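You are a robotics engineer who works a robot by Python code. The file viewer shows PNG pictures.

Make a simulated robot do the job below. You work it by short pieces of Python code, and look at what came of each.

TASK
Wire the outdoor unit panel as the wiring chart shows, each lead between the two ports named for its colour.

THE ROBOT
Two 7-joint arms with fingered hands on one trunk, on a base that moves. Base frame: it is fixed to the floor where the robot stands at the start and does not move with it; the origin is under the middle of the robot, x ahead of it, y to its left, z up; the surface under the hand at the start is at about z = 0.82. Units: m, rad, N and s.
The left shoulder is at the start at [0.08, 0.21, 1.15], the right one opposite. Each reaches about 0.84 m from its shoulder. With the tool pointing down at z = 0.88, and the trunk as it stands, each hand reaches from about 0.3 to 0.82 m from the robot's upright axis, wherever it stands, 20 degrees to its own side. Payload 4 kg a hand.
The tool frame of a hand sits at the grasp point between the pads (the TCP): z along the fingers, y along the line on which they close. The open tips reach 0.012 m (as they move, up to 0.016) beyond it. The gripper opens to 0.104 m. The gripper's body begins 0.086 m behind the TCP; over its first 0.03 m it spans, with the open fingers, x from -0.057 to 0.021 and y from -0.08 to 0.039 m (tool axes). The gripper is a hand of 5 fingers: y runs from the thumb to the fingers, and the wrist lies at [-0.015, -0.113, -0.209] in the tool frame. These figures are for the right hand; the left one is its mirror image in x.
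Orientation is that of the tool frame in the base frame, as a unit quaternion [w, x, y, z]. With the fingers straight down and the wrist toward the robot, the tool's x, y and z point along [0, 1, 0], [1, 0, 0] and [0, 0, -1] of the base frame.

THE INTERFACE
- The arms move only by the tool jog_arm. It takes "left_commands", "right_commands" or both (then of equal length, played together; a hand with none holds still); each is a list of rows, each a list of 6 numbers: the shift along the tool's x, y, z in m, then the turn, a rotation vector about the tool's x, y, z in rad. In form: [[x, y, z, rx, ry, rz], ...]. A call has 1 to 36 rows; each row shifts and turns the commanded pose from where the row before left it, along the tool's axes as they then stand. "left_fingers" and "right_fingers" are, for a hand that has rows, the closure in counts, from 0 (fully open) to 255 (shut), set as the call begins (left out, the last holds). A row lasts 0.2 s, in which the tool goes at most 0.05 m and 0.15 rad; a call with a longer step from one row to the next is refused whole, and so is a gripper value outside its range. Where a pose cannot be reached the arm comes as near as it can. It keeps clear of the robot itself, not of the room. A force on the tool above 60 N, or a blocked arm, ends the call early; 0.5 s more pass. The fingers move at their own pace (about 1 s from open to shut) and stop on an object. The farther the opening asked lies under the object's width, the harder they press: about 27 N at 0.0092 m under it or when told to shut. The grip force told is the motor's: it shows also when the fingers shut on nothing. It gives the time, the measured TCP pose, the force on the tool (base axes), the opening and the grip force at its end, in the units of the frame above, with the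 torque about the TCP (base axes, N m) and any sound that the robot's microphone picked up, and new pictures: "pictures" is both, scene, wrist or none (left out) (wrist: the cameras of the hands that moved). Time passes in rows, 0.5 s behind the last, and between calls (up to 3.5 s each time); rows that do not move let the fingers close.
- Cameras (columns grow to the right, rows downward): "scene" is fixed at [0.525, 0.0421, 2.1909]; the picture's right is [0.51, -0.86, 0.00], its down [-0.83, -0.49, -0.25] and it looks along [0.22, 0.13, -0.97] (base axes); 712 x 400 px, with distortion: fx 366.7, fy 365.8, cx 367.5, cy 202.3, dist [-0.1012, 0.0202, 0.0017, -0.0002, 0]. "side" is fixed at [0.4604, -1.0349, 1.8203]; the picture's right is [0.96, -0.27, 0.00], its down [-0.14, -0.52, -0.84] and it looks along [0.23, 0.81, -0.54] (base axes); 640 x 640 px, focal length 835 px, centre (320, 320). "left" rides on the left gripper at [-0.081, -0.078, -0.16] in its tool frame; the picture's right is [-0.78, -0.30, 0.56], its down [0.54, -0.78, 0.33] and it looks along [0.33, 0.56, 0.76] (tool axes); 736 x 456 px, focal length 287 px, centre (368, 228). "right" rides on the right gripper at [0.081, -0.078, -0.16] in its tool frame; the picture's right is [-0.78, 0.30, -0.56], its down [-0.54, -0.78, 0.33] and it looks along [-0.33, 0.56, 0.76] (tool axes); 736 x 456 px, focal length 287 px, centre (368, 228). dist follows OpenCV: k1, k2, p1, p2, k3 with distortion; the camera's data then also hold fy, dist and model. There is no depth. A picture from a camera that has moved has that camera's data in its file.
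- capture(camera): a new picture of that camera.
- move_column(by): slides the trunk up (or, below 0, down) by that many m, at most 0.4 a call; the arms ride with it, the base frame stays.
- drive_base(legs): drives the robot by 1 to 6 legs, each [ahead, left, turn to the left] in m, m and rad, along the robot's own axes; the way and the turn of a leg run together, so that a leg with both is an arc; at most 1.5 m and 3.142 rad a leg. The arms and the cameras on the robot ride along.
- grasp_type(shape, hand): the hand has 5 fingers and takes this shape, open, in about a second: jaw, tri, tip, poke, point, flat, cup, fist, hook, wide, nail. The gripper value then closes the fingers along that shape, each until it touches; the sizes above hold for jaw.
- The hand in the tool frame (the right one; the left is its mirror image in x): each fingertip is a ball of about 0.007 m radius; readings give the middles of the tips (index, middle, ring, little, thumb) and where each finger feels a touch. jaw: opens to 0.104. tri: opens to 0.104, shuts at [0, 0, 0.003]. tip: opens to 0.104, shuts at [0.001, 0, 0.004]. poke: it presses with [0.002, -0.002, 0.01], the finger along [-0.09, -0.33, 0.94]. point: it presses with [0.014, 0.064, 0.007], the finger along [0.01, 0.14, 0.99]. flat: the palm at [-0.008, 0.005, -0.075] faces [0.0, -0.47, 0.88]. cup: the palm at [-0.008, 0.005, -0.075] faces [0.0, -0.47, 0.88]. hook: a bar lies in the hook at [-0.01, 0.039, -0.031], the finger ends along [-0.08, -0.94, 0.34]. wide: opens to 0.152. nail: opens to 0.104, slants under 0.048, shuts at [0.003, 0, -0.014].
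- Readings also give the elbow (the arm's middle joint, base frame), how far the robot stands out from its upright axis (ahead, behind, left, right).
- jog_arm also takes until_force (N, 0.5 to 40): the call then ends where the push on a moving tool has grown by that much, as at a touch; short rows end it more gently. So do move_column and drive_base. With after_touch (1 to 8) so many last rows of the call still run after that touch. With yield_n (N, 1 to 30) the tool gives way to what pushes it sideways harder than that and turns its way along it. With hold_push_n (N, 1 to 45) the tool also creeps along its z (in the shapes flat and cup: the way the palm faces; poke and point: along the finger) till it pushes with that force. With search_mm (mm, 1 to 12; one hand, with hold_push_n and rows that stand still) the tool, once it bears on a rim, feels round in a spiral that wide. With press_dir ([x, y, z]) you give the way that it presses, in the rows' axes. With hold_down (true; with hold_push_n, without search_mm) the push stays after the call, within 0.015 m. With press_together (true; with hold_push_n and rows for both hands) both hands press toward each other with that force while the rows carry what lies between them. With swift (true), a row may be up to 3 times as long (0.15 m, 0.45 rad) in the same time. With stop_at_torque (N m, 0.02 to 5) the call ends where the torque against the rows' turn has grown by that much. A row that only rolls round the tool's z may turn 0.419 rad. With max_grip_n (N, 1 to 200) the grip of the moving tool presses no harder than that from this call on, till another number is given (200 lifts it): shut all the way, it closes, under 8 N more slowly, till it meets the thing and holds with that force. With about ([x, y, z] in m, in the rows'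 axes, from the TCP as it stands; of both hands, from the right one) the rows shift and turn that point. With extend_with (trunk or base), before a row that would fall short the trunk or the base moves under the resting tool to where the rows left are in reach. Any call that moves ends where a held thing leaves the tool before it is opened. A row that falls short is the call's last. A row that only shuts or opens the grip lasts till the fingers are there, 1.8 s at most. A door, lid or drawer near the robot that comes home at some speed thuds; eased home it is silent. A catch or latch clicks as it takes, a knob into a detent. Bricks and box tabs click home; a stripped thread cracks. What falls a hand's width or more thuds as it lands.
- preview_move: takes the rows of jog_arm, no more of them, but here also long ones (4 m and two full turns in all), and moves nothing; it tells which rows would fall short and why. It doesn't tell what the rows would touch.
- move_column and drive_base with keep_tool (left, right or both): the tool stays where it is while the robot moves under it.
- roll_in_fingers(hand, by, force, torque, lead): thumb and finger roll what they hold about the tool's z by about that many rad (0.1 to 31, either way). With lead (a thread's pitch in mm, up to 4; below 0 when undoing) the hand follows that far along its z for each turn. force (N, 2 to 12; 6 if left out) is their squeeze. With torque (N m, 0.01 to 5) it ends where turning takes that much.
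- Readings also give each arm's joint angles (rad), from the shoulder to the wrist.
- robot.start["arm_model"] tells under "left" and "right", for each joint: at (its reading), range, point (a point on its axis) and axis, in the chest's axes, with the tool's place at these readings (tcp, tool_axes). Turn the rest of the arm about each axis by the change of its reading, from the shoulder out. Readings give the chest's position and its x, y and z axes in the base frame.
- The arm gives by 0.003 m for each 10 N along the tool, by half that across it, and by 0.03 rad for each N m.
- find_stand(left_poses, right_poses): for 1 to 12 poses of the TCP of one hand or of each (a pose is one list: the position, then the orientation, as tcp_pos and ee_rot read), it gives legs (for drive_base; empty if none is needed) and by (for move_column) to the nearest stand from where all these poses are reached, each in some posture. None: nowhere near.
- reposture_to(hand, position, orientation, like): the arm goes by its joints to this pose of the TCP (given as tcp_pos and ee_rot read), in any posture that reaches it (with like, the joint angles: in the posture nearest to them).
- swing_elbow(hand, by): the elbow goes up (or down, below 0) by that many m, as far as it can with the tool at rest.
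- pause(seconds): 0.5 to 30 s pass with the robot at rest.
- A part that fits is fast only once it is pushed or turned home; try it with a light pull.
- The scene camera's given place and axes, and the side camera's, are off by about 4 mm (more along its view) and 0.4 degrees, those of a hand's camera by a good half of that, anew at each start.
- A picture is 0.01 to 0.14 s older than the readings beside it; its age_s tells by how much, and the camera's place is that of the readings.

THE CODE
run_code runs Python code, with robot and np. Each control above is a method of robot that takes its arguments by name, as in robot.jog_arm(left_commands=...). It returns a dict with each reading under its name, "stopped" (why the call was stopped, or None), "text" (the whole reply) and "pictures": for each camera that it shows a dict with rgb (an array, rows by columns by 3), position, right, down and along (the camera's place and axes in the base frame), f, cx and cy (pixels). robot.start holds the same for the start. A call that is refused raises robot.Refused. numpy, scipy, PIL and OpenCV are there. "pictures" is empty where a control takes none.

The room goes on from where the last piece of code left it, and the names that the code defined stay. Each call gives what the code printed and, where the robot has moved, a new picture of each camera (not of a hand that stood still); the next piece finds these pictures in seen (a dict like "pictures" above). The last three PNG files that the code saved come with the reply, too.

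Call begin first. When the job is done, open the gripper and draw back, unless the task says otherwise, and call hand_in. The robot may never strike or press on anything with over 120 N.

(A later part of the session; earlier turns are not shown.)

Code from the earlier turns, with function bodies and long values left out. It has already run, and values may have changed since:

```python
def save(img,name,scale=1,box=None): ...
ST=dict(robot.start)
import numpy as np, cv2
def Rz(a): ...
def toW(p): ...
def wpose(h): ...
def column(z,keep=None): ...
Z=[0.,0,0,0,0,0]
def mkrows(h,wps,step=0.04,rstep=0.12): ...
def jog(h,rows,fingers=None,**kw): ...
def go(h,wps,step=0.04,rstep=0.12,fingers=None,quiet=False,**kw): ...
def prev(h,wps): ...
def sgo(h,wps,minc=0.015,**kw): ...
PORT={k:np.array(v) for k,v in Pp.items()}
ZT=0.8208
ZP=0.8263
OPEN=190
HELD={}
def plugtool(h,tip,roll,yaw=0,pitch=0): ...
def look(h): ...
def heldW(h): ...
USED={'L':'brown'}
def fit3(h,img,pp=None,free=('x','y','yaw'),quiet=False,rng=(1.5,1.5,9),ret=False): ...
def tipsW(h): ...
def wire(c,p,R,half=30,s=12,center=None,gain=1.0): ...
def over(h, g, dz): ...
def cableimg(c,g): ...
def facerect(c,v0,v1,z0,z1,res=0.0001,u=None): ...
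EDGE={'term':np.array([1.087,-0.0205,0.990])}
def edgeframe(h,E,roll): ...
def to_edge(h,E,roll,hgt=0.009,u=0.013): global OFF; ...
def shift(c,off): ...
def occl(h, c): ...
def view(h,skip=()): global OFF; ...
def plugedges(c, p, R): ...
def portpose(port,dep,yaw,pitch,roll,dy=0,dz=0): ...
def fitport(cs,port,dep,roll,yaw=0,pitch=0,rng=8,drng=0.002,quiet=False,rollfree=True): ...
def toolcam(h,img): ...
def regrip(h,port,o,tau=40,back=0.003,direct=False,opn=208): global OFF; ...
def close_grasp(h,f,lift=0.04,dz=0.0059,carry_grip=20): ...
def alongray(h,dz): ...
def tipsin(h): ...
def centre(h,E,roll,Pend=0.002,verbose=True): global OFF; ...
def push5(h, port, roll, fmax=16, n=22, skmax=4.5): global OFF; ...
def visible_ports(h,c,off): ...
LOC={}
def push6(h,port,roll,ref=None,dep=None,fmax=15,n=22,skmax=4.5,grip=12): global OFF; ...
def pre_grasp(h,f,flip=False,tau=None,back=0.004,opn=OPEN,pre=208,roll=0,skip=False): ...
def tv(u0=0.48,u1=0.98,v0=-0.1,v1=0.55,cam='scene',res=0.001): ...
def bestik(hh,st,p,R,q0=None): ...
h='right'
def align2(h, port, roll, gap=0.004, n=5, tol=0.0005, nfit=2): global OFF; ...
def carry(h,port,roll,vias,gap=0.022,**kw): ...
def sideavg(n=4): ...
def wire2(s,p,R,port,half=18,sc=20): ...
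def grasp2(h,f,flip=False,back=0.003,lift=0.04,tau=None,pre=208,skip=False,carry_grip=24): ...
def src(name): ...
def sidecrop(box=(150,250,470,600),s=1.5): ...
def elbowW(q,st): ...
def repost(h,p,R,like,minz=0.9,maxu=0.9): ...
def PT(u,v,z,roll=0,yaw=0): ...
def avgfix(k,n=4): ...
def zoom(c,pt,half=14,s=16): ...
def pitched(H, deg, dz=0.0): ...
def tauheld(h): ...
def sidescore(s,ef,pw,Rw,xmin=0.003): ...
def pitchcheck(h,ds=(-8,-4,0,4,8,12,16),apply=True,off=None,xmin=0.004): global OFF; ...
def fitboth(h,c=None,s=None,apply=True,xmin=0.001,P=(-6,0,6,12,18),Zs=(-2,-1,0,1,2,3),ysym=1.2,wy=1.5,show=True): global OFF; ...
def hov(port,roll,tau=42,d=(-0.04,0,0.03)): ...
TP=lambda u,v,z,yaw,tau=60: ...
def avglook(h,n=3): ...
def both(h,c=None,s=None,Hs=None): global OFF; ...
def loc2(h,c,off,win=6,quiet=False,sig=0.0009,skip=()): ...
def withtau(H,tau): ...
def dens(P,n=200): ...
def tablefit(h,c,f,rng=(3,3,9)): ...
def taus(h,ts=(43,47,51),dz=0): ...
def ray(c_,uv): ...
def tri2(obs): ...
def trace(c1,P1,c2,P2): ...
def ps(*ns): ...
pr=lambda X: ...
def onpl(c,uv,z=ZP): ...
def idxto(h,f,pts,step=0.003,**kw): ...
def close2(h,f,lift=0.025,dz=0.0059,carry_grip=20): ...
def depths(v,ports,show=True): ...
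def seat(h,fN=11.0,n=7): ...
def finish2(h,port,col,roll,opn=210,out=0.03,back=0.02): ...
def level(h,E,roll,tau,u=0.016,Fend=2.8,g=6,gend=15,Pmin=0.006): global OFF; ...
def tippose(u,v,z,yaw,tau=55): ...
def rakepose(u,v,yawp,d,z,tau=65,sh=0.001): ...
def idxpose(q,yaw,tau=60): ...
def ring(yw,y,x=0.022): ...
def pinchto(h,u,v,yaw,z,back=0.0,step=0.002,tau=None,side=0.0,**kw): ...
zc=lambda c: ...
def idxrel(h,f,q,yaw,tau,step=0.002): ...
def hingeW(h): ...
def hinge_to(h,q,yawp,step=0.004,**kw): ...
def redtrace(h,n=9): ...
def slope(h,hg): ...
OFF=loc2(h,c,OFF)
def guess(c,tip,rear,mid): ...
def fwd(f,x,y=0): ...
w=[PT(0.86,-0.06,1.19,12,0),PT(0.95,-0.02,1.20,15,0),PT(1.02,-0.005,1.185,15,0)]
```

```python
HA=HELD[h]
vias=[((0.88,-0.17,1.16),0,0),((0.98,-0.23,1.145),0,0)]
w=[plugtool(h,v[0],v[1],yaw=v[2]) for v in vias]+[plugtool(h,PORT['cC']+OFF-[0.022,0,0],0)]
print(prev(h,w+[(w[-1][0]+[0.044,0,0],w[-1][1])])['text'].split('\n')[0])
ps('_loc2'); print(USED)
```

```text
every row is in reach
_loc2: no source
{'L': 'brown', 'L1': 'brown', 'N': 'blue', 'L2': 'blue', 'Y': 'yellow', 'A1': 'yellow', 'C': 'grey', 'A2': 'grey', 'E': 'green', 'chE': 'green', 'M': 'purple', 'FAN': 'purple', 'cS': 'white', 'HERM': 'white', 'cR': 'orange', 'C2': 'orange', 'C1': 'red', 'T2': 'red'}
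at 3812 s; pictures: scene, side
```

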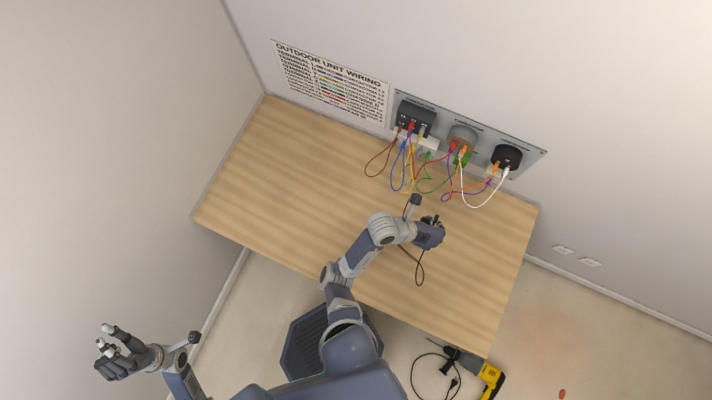

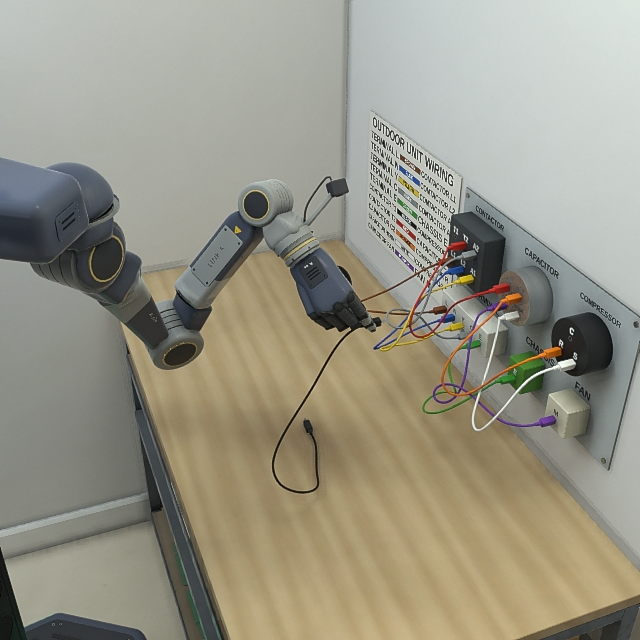

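```python
jog(h,[Z]*2,fingers=255,max_grip_n=12)
carry(h,'cC',0,vias,gap=0.024)
c=avglook(h,3); OFF=loc2(h,c,OFF); print(OFF,LOC['n'],LOC['sd'])
save(both(h,c=c),'a.png')
save(wire(shift(c,OFF),heldW(h)[0]-OFF,heldW(h)[1],half=60,s=5,gain=1.2,center=PORT['cC']-[0.018,0,0]),'b.png')
```

```text
q [0.869, 1.155, 0.621, 0.974, -1.07, -1.246, 1.477] elbow [0.67 0.02 1.15]
off [-2.1 -1.2  1.6] sd [0.3 0.4 0.8] rot [ 0.06 -0.   -0.02] cC:0.96/0.1 cR:0.99/0.1 cS:0.99/0.2
[-0.0021 -0.0012  0.0016] 3 [0.0003 0.0004 0.0008]
at 3819 s; pictures: scene, right, side, a.png, b.png
```

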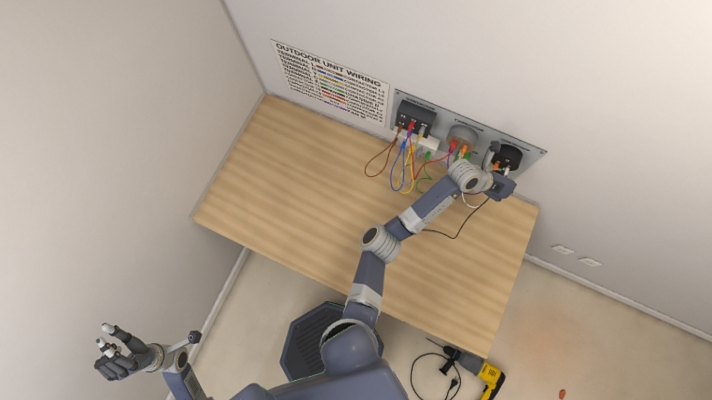

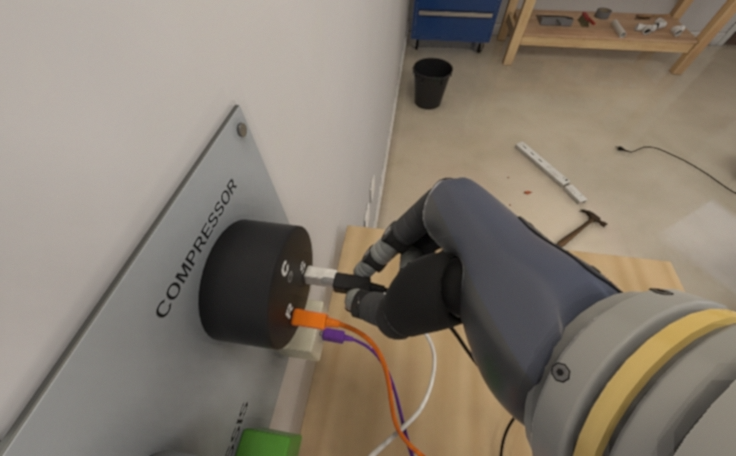

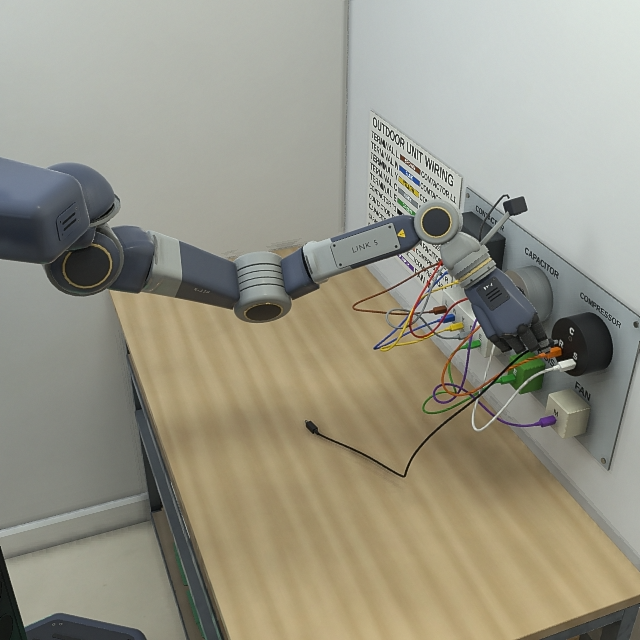

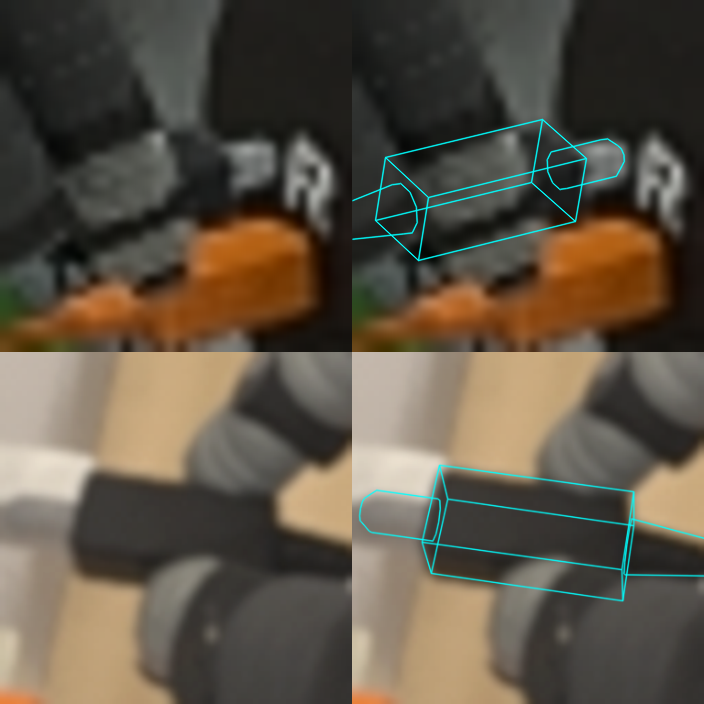

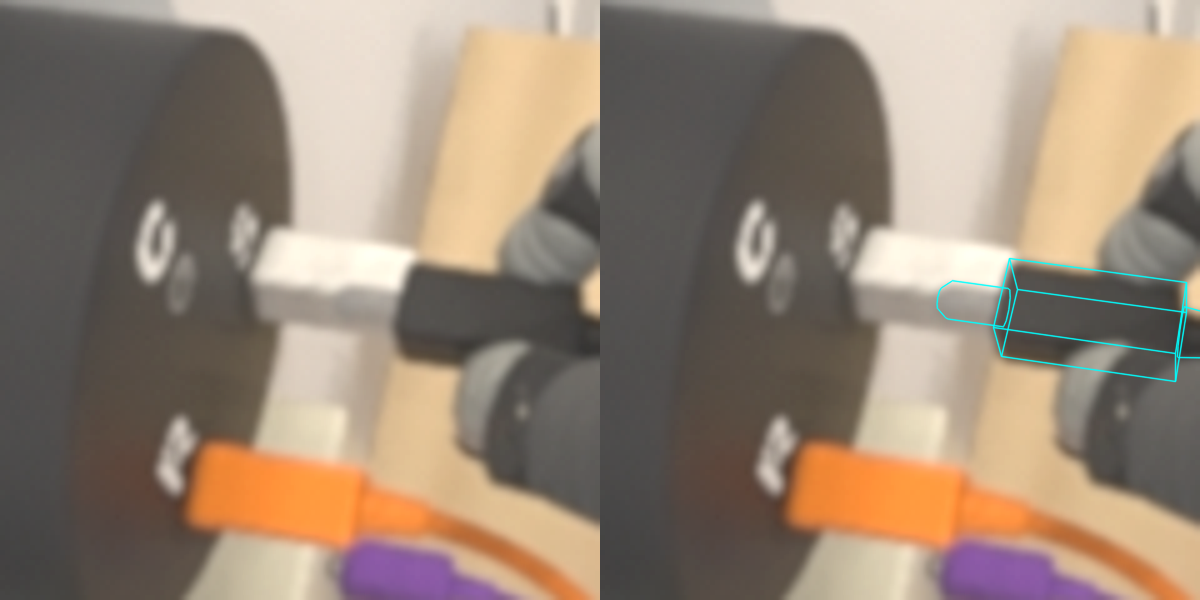

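```python
HELD[h]=fit3(h,c['rgb']); print(tipsin(h))
save(align2(h,'cC',0),'b.png')
save(both(h),'a.png')
```

```text
fit3 {'x': -0.2, 'y': 0.6, 'yaw': 0.4} score 0.98 n=63
[[-5.6, -10.1, 0.5], [-4.2, 12.1, 1.2]]
off [-2.2 -1.3  1.6] sd [0.3 0.4 0.8] rot [ 0.06 -0.   -0.02] cC:0.96/0.1 cR:0.99/0.1 cS:0.99/0.3
 fits differ by 2.8 deg, moved 3.3 deg [[-5.5, -10.1, 0.5], [-4.2, 12.0, 1.6]]
 align [-3.5  0.   0.6] ang 0.2
 align [-3.5 -0.   0.6] ang 0.4
 align [-4.3 -0.2  0.3] ang 0.4
at 3827 s; pictures: scene, right, side, b.png, a.png
```

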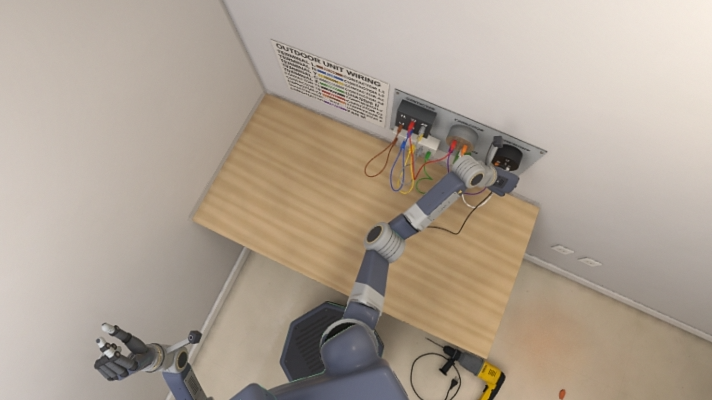

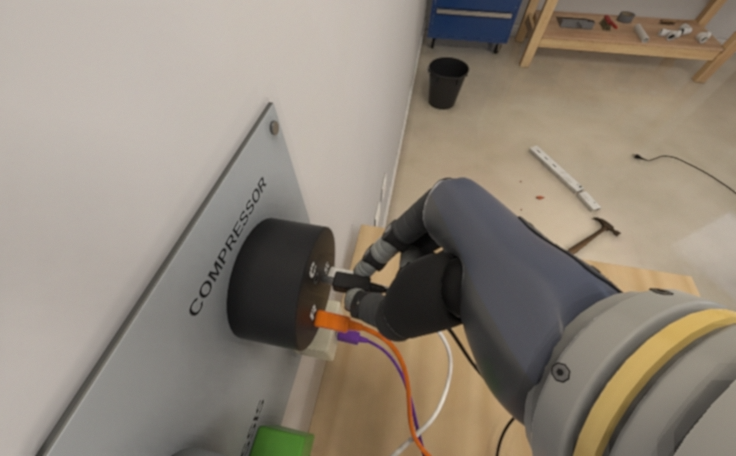

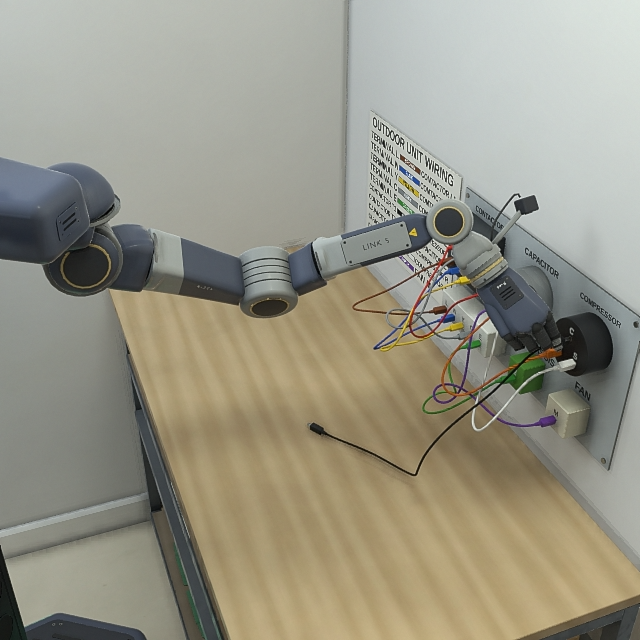

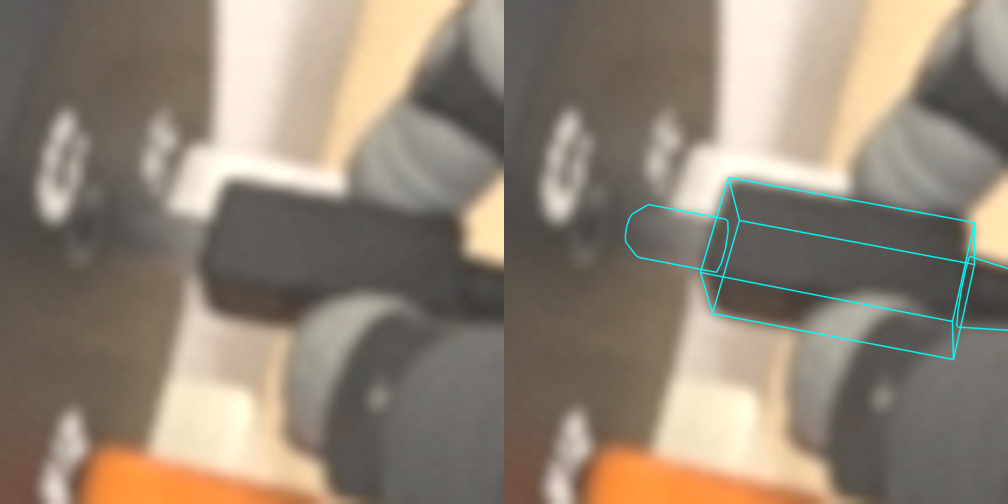

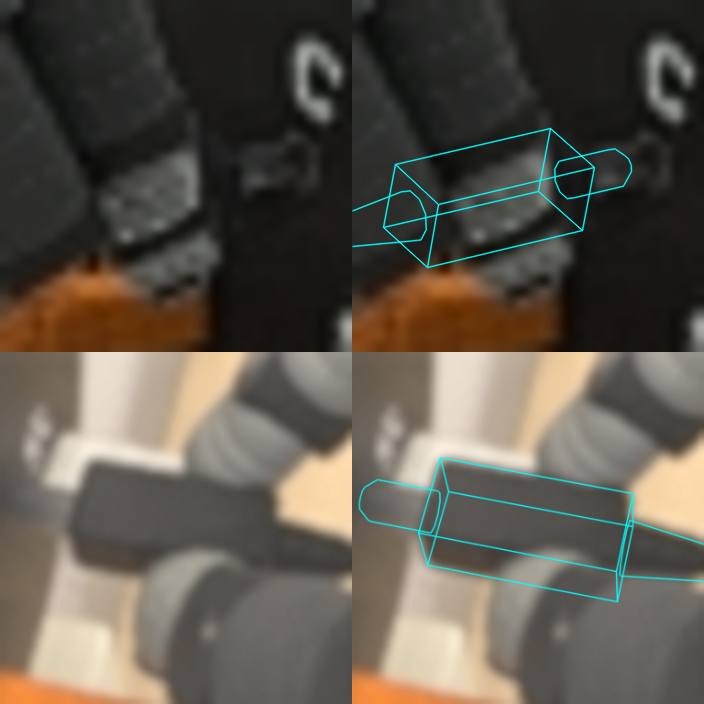

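```python
out=push8(h,'cC',0,nmin=0,fmax=15)
print(type(out)); print(LOC.get('dep'))
if isinstance(out,np.ndarray): save(out,'a.png')
```

```text
dep -4.7 tip [0.  0.4] e [-0.   0.5] F [-0.1  0.2 -0. ] g6 sk0.0 n3 w22.9 
 dep -2.2 tip [-0.8 -1. ] e [-0.4 -0.9] F [-0.2 -0.1 -0.6] g6 sk0.0 n3 w22.9 
 dep -3.1 tip [ 1.2 -0.1] e [ 0.9 -0. ] F [-0.3 -0.2 -0.5] g6 sk0.0 n3 w22.9 
 dep -0.7 tip [-0.4 -0.2] e [-0.1 -0.1] F [ 0.1 -0.3 -0.5] g6 sk0.0 n3 w22.9 
 dep -0.2 tip [-0.4 -0.6] e [-1.2 -1.1] F [-0.9 -0.2 -0.3] g6 sk1.2 n3 w21.7 
 dep 0.8 n img -0.0 pinch -0.3 e [-1.  -2.1] F [-1.9 -0.2 -0. ] g5 sk1.8 n3 w21.5 
 dep 1.4 n img 0.5 pinch 0.3 e [0.6 0.2] F [-2.2 -0.7 -0.7] g7 sk1.4 n3 w22.0 
 dep 2.3 n img -1.8 pinch -2.3 e [-1.7  1.1] F [-3.1 -1.1 -0.4] g12 sk3.0 n3 w22.0 
 dep 2.2 n img -0.7 pinch -1.4 e [-0.2  2.2] F [-3.8 -1.  -0.5] g12 sk1.9 n3 w21.8 
 dep 2.1 n img 0.4 pinch -0.5 e [-0.5 -1.3] F [-4.3 -0.7 -0.3] g12 sk1.7 n3 w20.8 
 dep 2.9 n img 0.4 pinch -0.2 e [0.2 0.2] F [-5.8 -0.3 -0.6] g12 sk1.8 n3 w21.6 
 dep 3.7 n img -0.0 pinch -0.6 e [0.4 1.7] F [-8.8 -0.1  0.1] g12 sk1.8 n2 w21.6 
 dep 3.9 n img 0.0 pinch -0.7 e [0.4 1.7] F [-8.9 -0.2 -1. ] g12 sk1.0 n2 w21.6 
 dep 3.8 n img 0.2 pinch -0.7 e [-0.2 -0. ] F [-8.8 -0.5 -0.4] g12 sk1.0 n2 w21.6 
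 dep 4.0 n img 0.2 pinch -0.6 e [-0.1  0. ] F [-10.    0.1  -0.6] g12 sk1.0 n2 w21.6 
 dep 4.7 n img -0.1 pinch -0.9 e [-0.4  0.2] F [-11.6   0.2   0.1] g12 sk1.0 n2 w21.6 
 dep 9.0 n img -0.8 pinch -0.5 e [-0.7  0.1] F [-9.7 -0.  -0.2] g12 sk1.0 n2 w21.6 ['heard: snap']
<class 'tuple'>
0.009003085343420201
at 3849 s; pictures: scene, right, side
```

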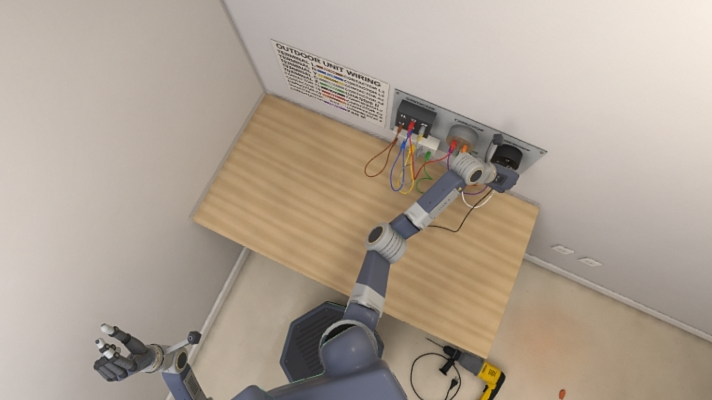

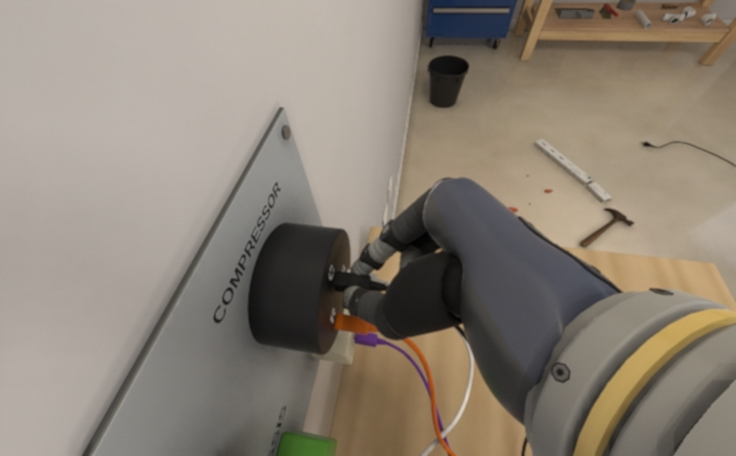

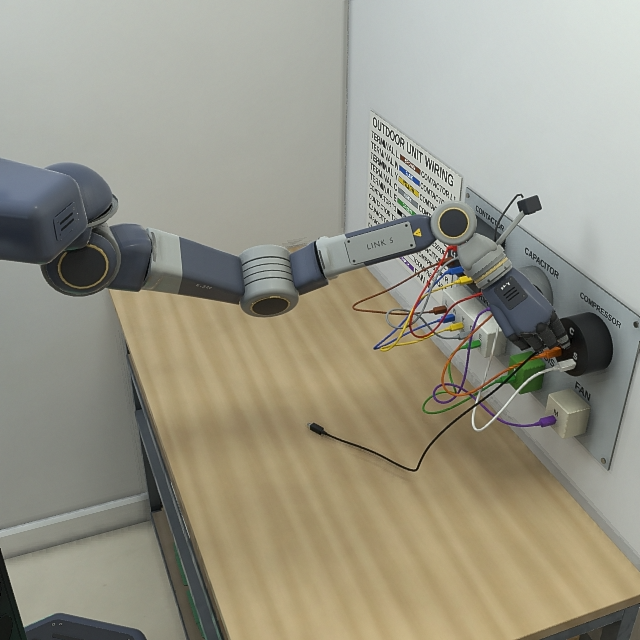

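```python
out=finish2(h,'cC','black',0,opn=212)
if isinstance(out,np.ndarray): save(out,'a.png')
print(USED.get('cC'),ST[h+'_joint angles'])
```

```text
seat F [-11.4  -0.4   0.7]
 pull F [2.8 0.  0.2] moved -1.5
 reseat F [-11.5   0.4   0. ] pinch [-11.8  -0.2   2.1]
fitport dep 9.2 yaw -0.5 pitch -0.1 roll 1.1 lat -0.0,0.0 rear n -0.5 r -0.1 score 51
black [0.885, 1.229, 0.625, 0.929, -1.068, -1.229, 1.466]
at 3874 s; pictures: scene, right, side, a.png
```

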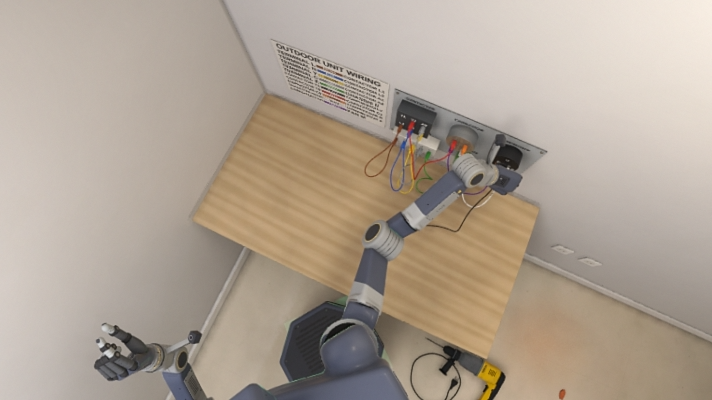

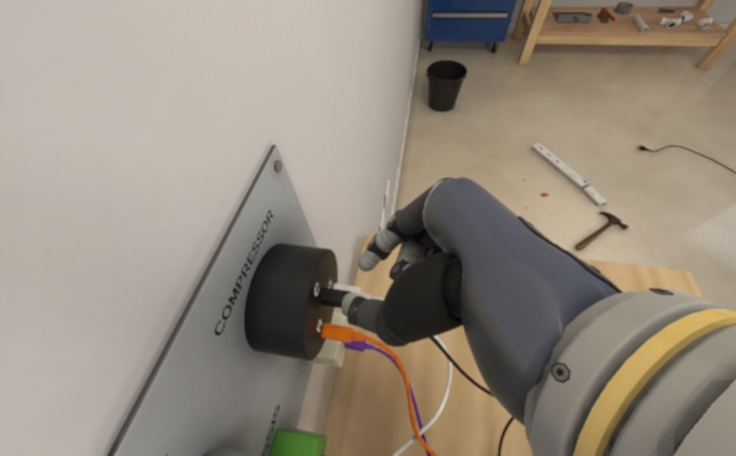

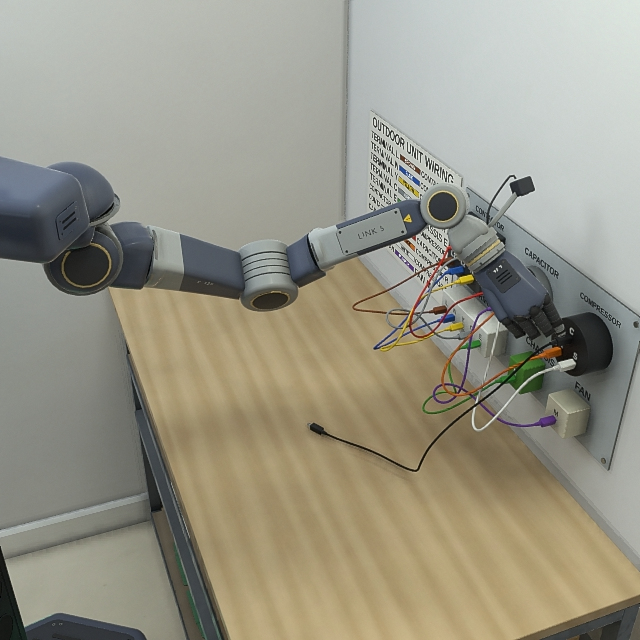

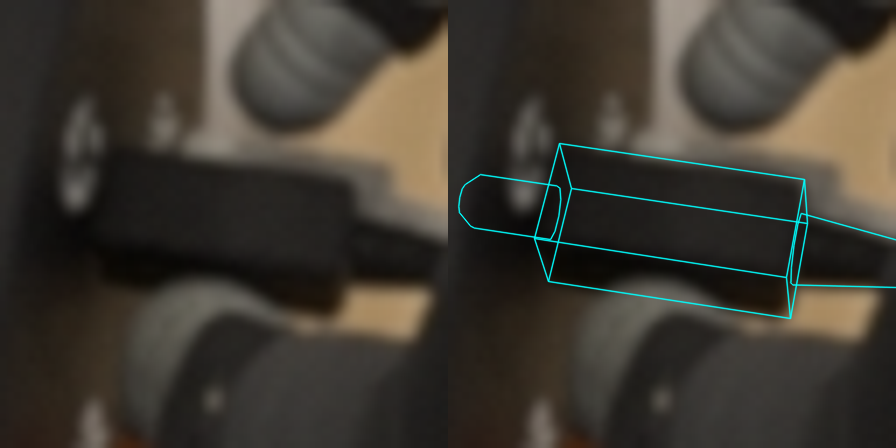

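```python
p,R=wpose(h)
sgo(h,[(p+[-0.05,0,0.035],R),TP(0.88,-0.17,1.17,0,45),TP(0.78,-0.10,1.08,20,45)],step=0.02,rstep=0.1,minc=0.005,quiet=True)
print(ST[h+'_joint angles'])
sc=avgfix('scene',3); sd=avgfix('side',3)
save(sc['rgb'],'a.png',4,(340,130,540,300))
save(sd['rgb'],'b.png',3,(280,280,620,520))
```

```text
[0.237, 0.035, 0.894, 2.328, -0.271, -1.398, 1.23]
at 3879 s; pictures: scene, right, side, a.png, b.png
```

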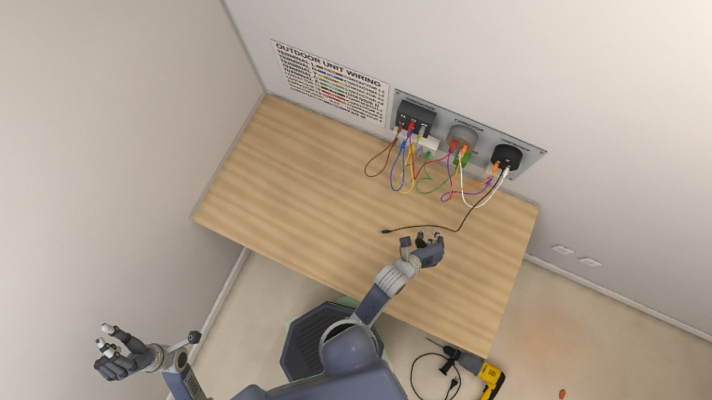

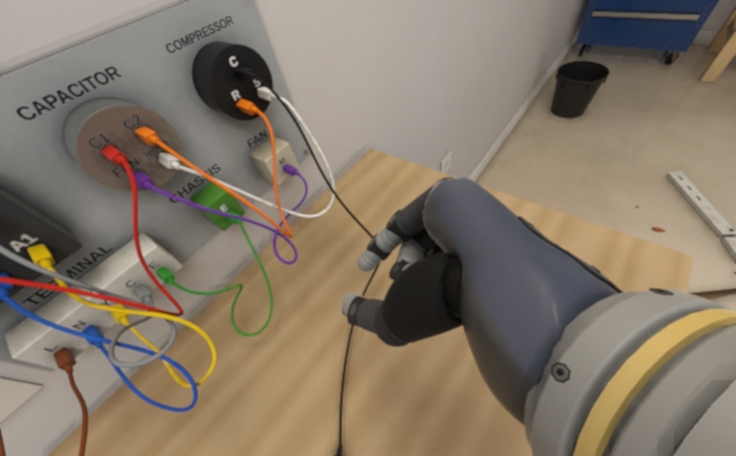

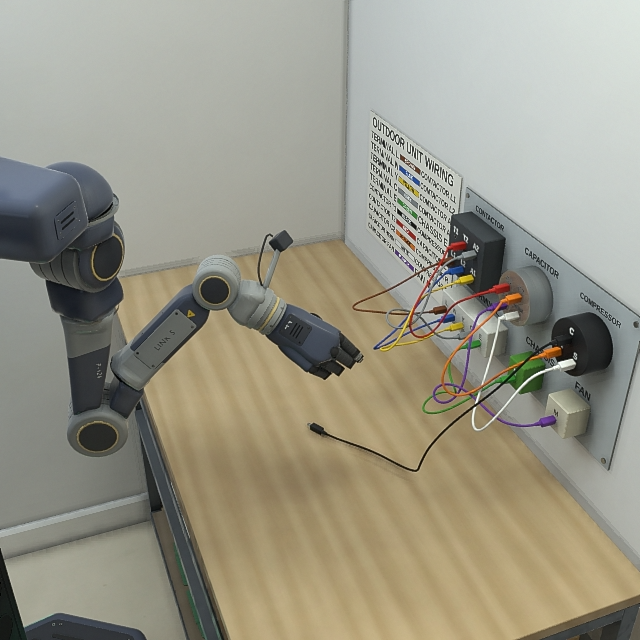

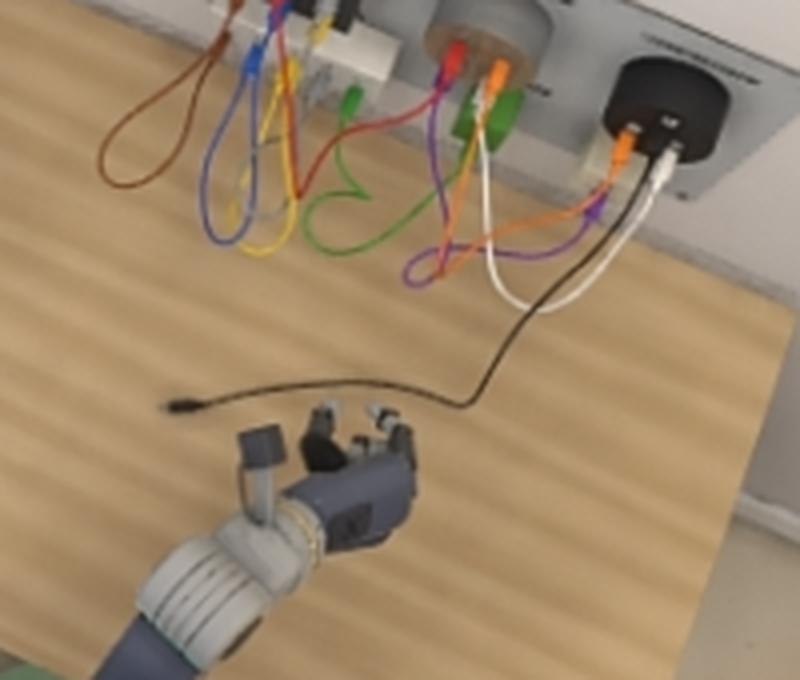

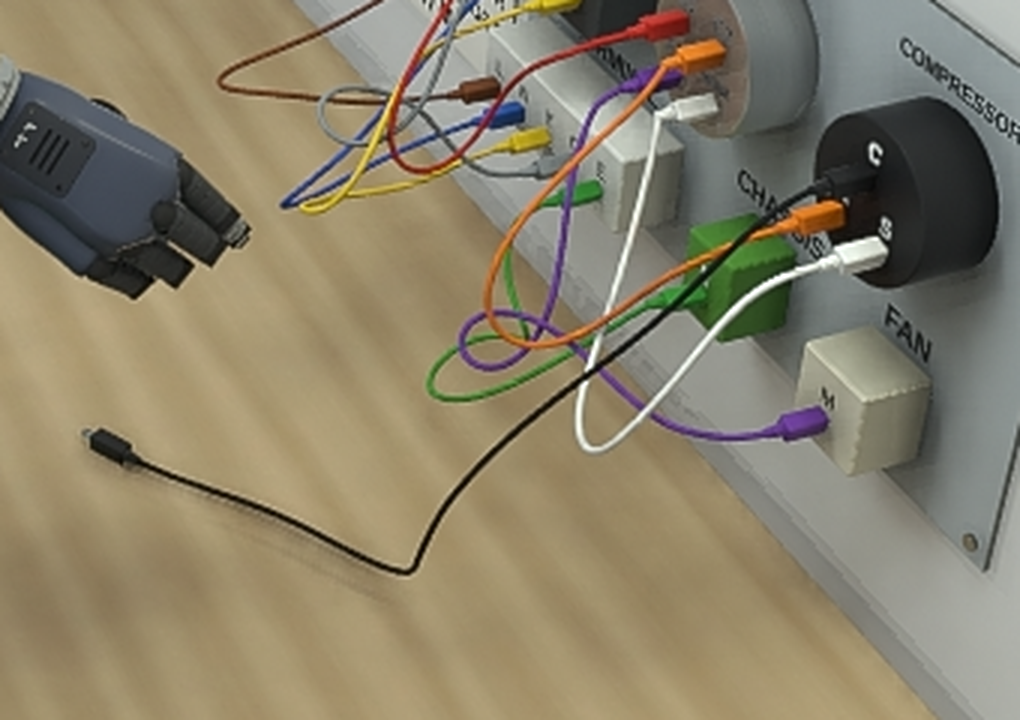

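```python
print(onpl(sc,(340+165/4,130+406/4)),onpl(sc,(340+205/4,130+404/4)))
w=[TP(0.77,-0.06,0.99,45,45),TP(0.765,-0.03,0.90,70,45)]
column(1.26)
print(prev(h,w)['text'].split('\n')[0])
sgo(h,w,step=0.02,rstep=0.1,minc=0.005,quiet=True,fingers=OPEN)
print(ST[h+'_joint angles'],toW(ST[h+'_elbow']).round(2))
c=look(h)
save(c['rgb'],'a.png',5,(240,230,440,380))
```

```text
[0.7716 0.0434 0.8263] [0.7891 0.01   0.8263]
every row is in reach
[-0.002, -0.52, 1.093, 1.885, 0.991, -0.78, 0.367] [ 0.3  -0.14  1.  ]
at 3883 s; pictures: scene, right, left, side, a.png
```

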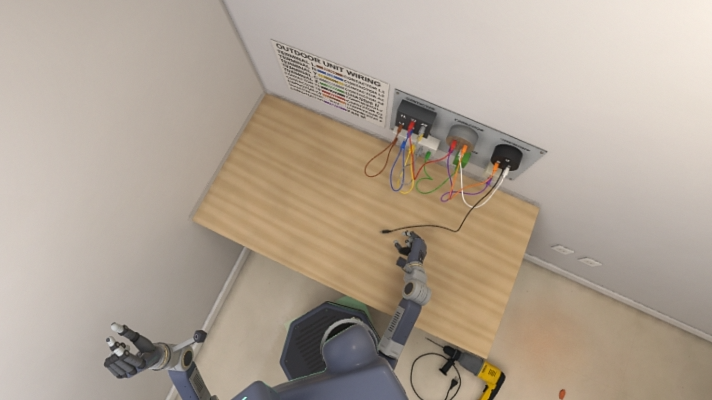

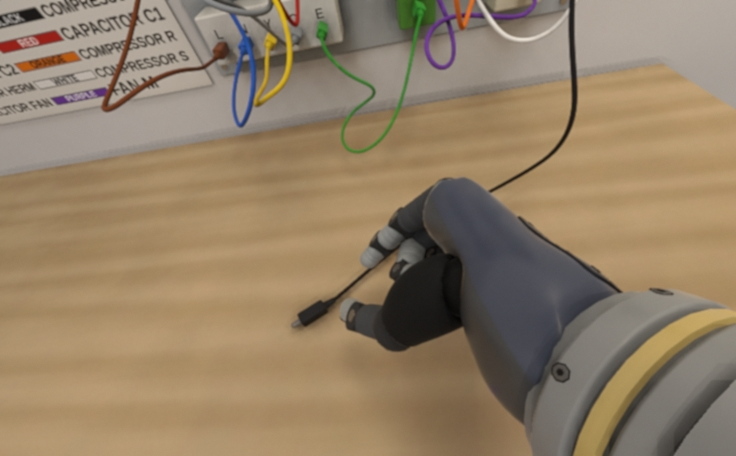

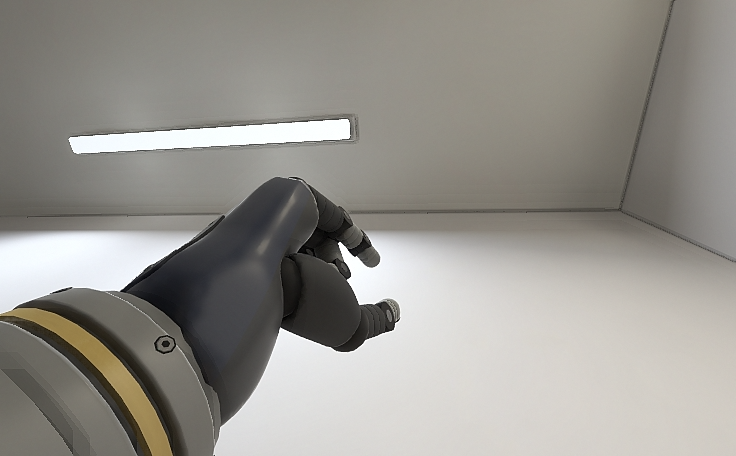

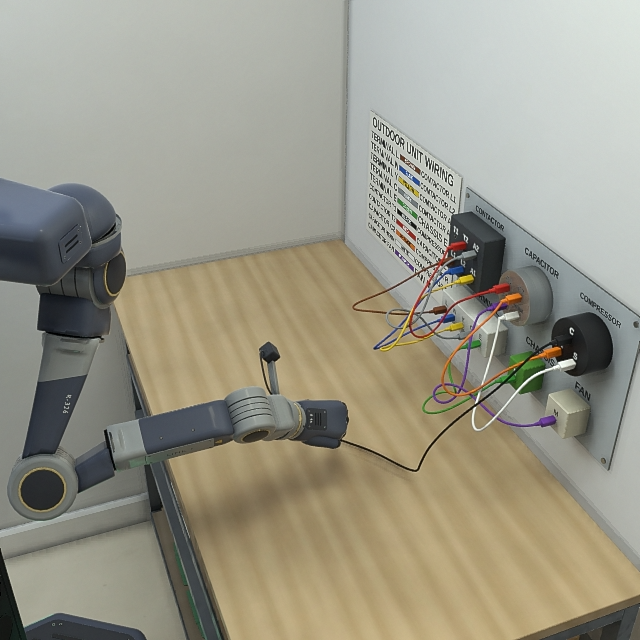

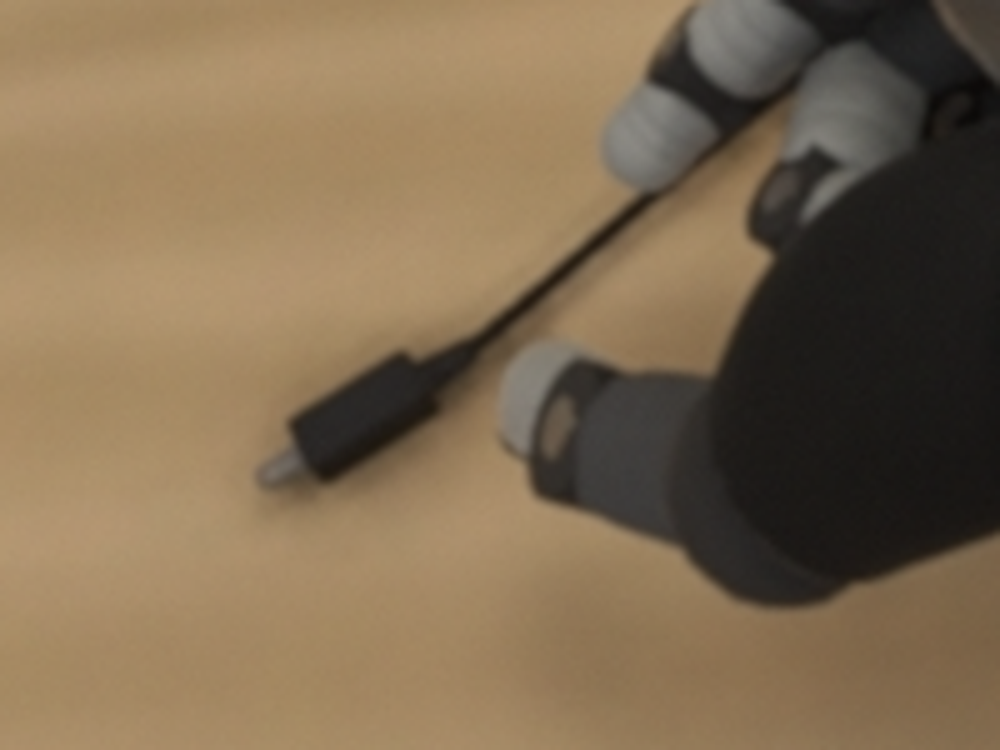

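```python
a_=onpl(c,(291.6,326)); b_=onpl(c,(334.4,299.6)); m_=onpl(c,(313,313))
yaw=np.degrees(np.arctan2(*(a_-b_)[[1,0]])); fB=(m_[0],m_[1],yaw); print(fB,np.linalg.norm(a_-b_))
fB=tablefit(h,c,fB); print(fB)
save(wire(c,np.array([fB[0],fB[1],ZP]),Rz(np.radians(fB[2])),half=36,s=7,gain=1.1),'a.png')
jog(h,[Z]*3,fingers=245,max_grip_n=6)
p,R=wpose(h); TI=(tipsW(h)-p)@R; print((TI*1000).round(1))
def ip(u,v,z,yaw,tau=50):
    p,R=TP(u,v,z,yaw,tau); return (np.array([u,v,z])-R@TI[0],R)
hinge=np.array(fwd(fB,-0.024)[:2]); print(hinge)
def around(yw,x,y): return hinge+Rz(np.radians(yw))[:2,:2]@[x,y]
for yw in (fB[2],100,85,70,55): print(yw,around(yw,0.034,0.0135))
```

```text
(np.float64(0.7748843481580102), np.float64(0.029796336602164124), np.float64(118.4550429471935)) 0.04492204371536077
fit3 {'x': 0.0, 'y': 0.0, 'yaw': -0.0} score 1.00 n=118
(0.7750943430894442, 0.030258045341428137, 118.53226913223205)
[[  1.8   8.8   4.7]
 [ -8.6  -4.4 -47. ]
 [-25.4  -7.  -54.7]
 [-37.   -8.3 -61.7]
 [ -0.9 -10.4   2.7]]
[0.7866 0.0092]
118.53226913223205 [0.7585 0.0326]
100 [0.7674 0.0403]
85 [0.7761 0.0442]
70 [0.7855 0.0457]
55 [0.795  0.0448]
at 3885 s; pictures: scene, right, side, a.png
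```

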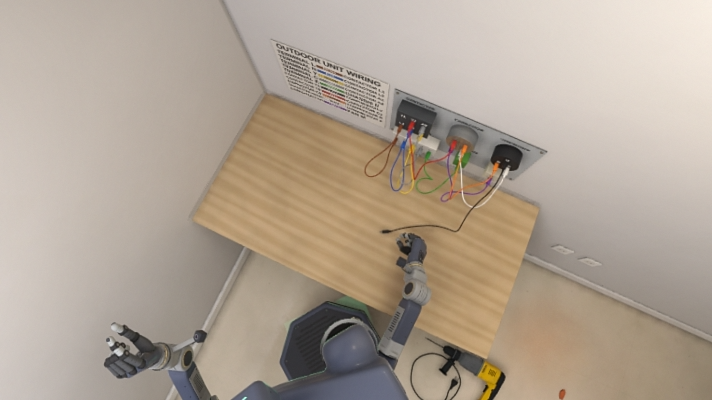

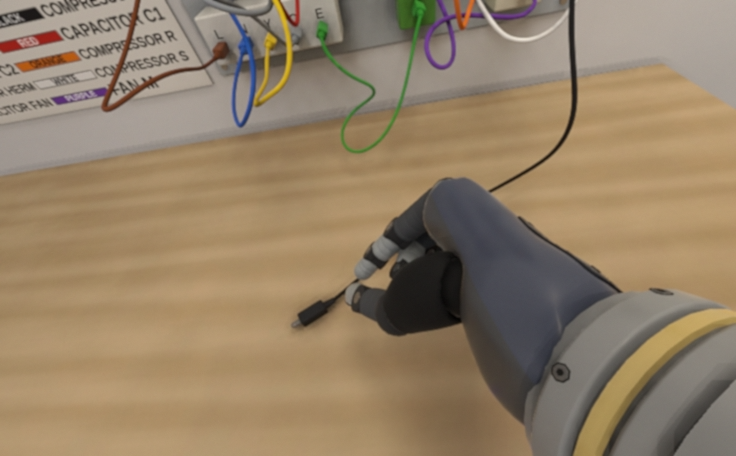

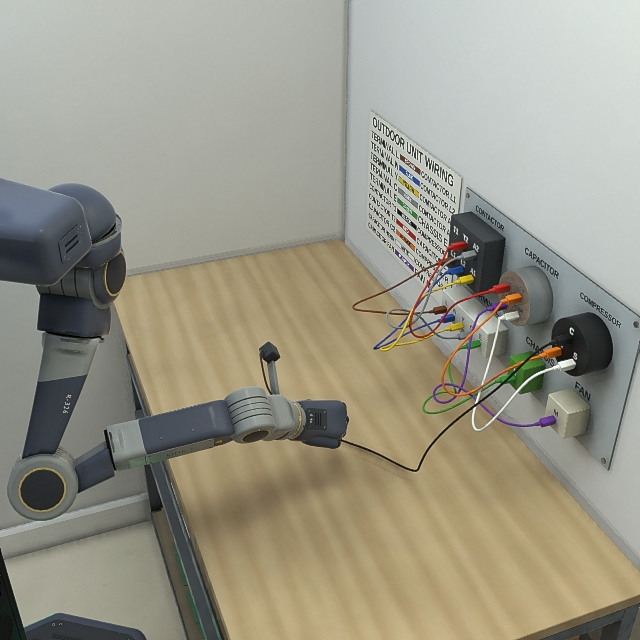

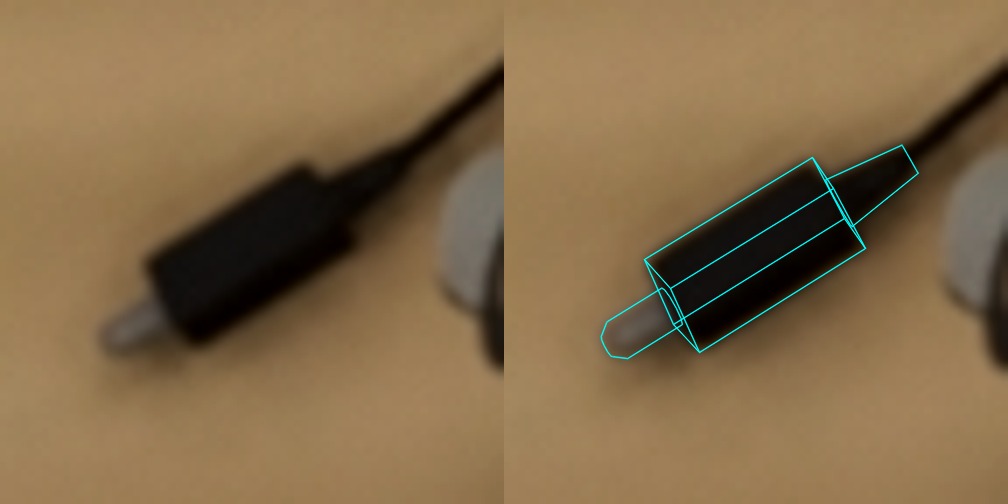

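```python
zz=ZT+0.0105
s0=around(fB[2],0.031,0.021)
w=[ip(*s0,zz+0.03,55)]
path=[ip(*s0,zz,55)]+[ip(*around(yw,0.031,0.0125),zz,55) for yw in (118,105,92,80,68)]
print(prev(h,w+path)['text'].split('\n')[0])
sgo(h,w,step=0.015,rstep=0.08,minc=0.002,quiet=True)
r=jog(h,mkrows(h,path[:1],0.003),until_force=2.5); print(r['stopped'],((tipsW(h)[[0,4],2]-ZT)*1000).round(1))
r=jog(h,mkrows(h,path[1:],0.003),until_force=3); print(r['stopped'])
e=around(68,0.031,0.018)
go(h,[ip(*e,zz+0.002,55),ip(*e,zz+0.035,55),TP(0.765,-0.02,0.885,60,45)],step=0.008,quiet=True)
jog(h,[Z]*3,fingers=OPEN)
c=look(h); save(c['rgb'],'a.png',5,(240,200,440,350)); print(ST[h+'_joint angles'])
```

```text
every row is in reach
None [22.1 21.8]
None
[0.525, -0.382, 0.637, 1.934, 0.702, -0.737, 0.442]
at 3898 s; pictures: scene, right, side, a.png
```

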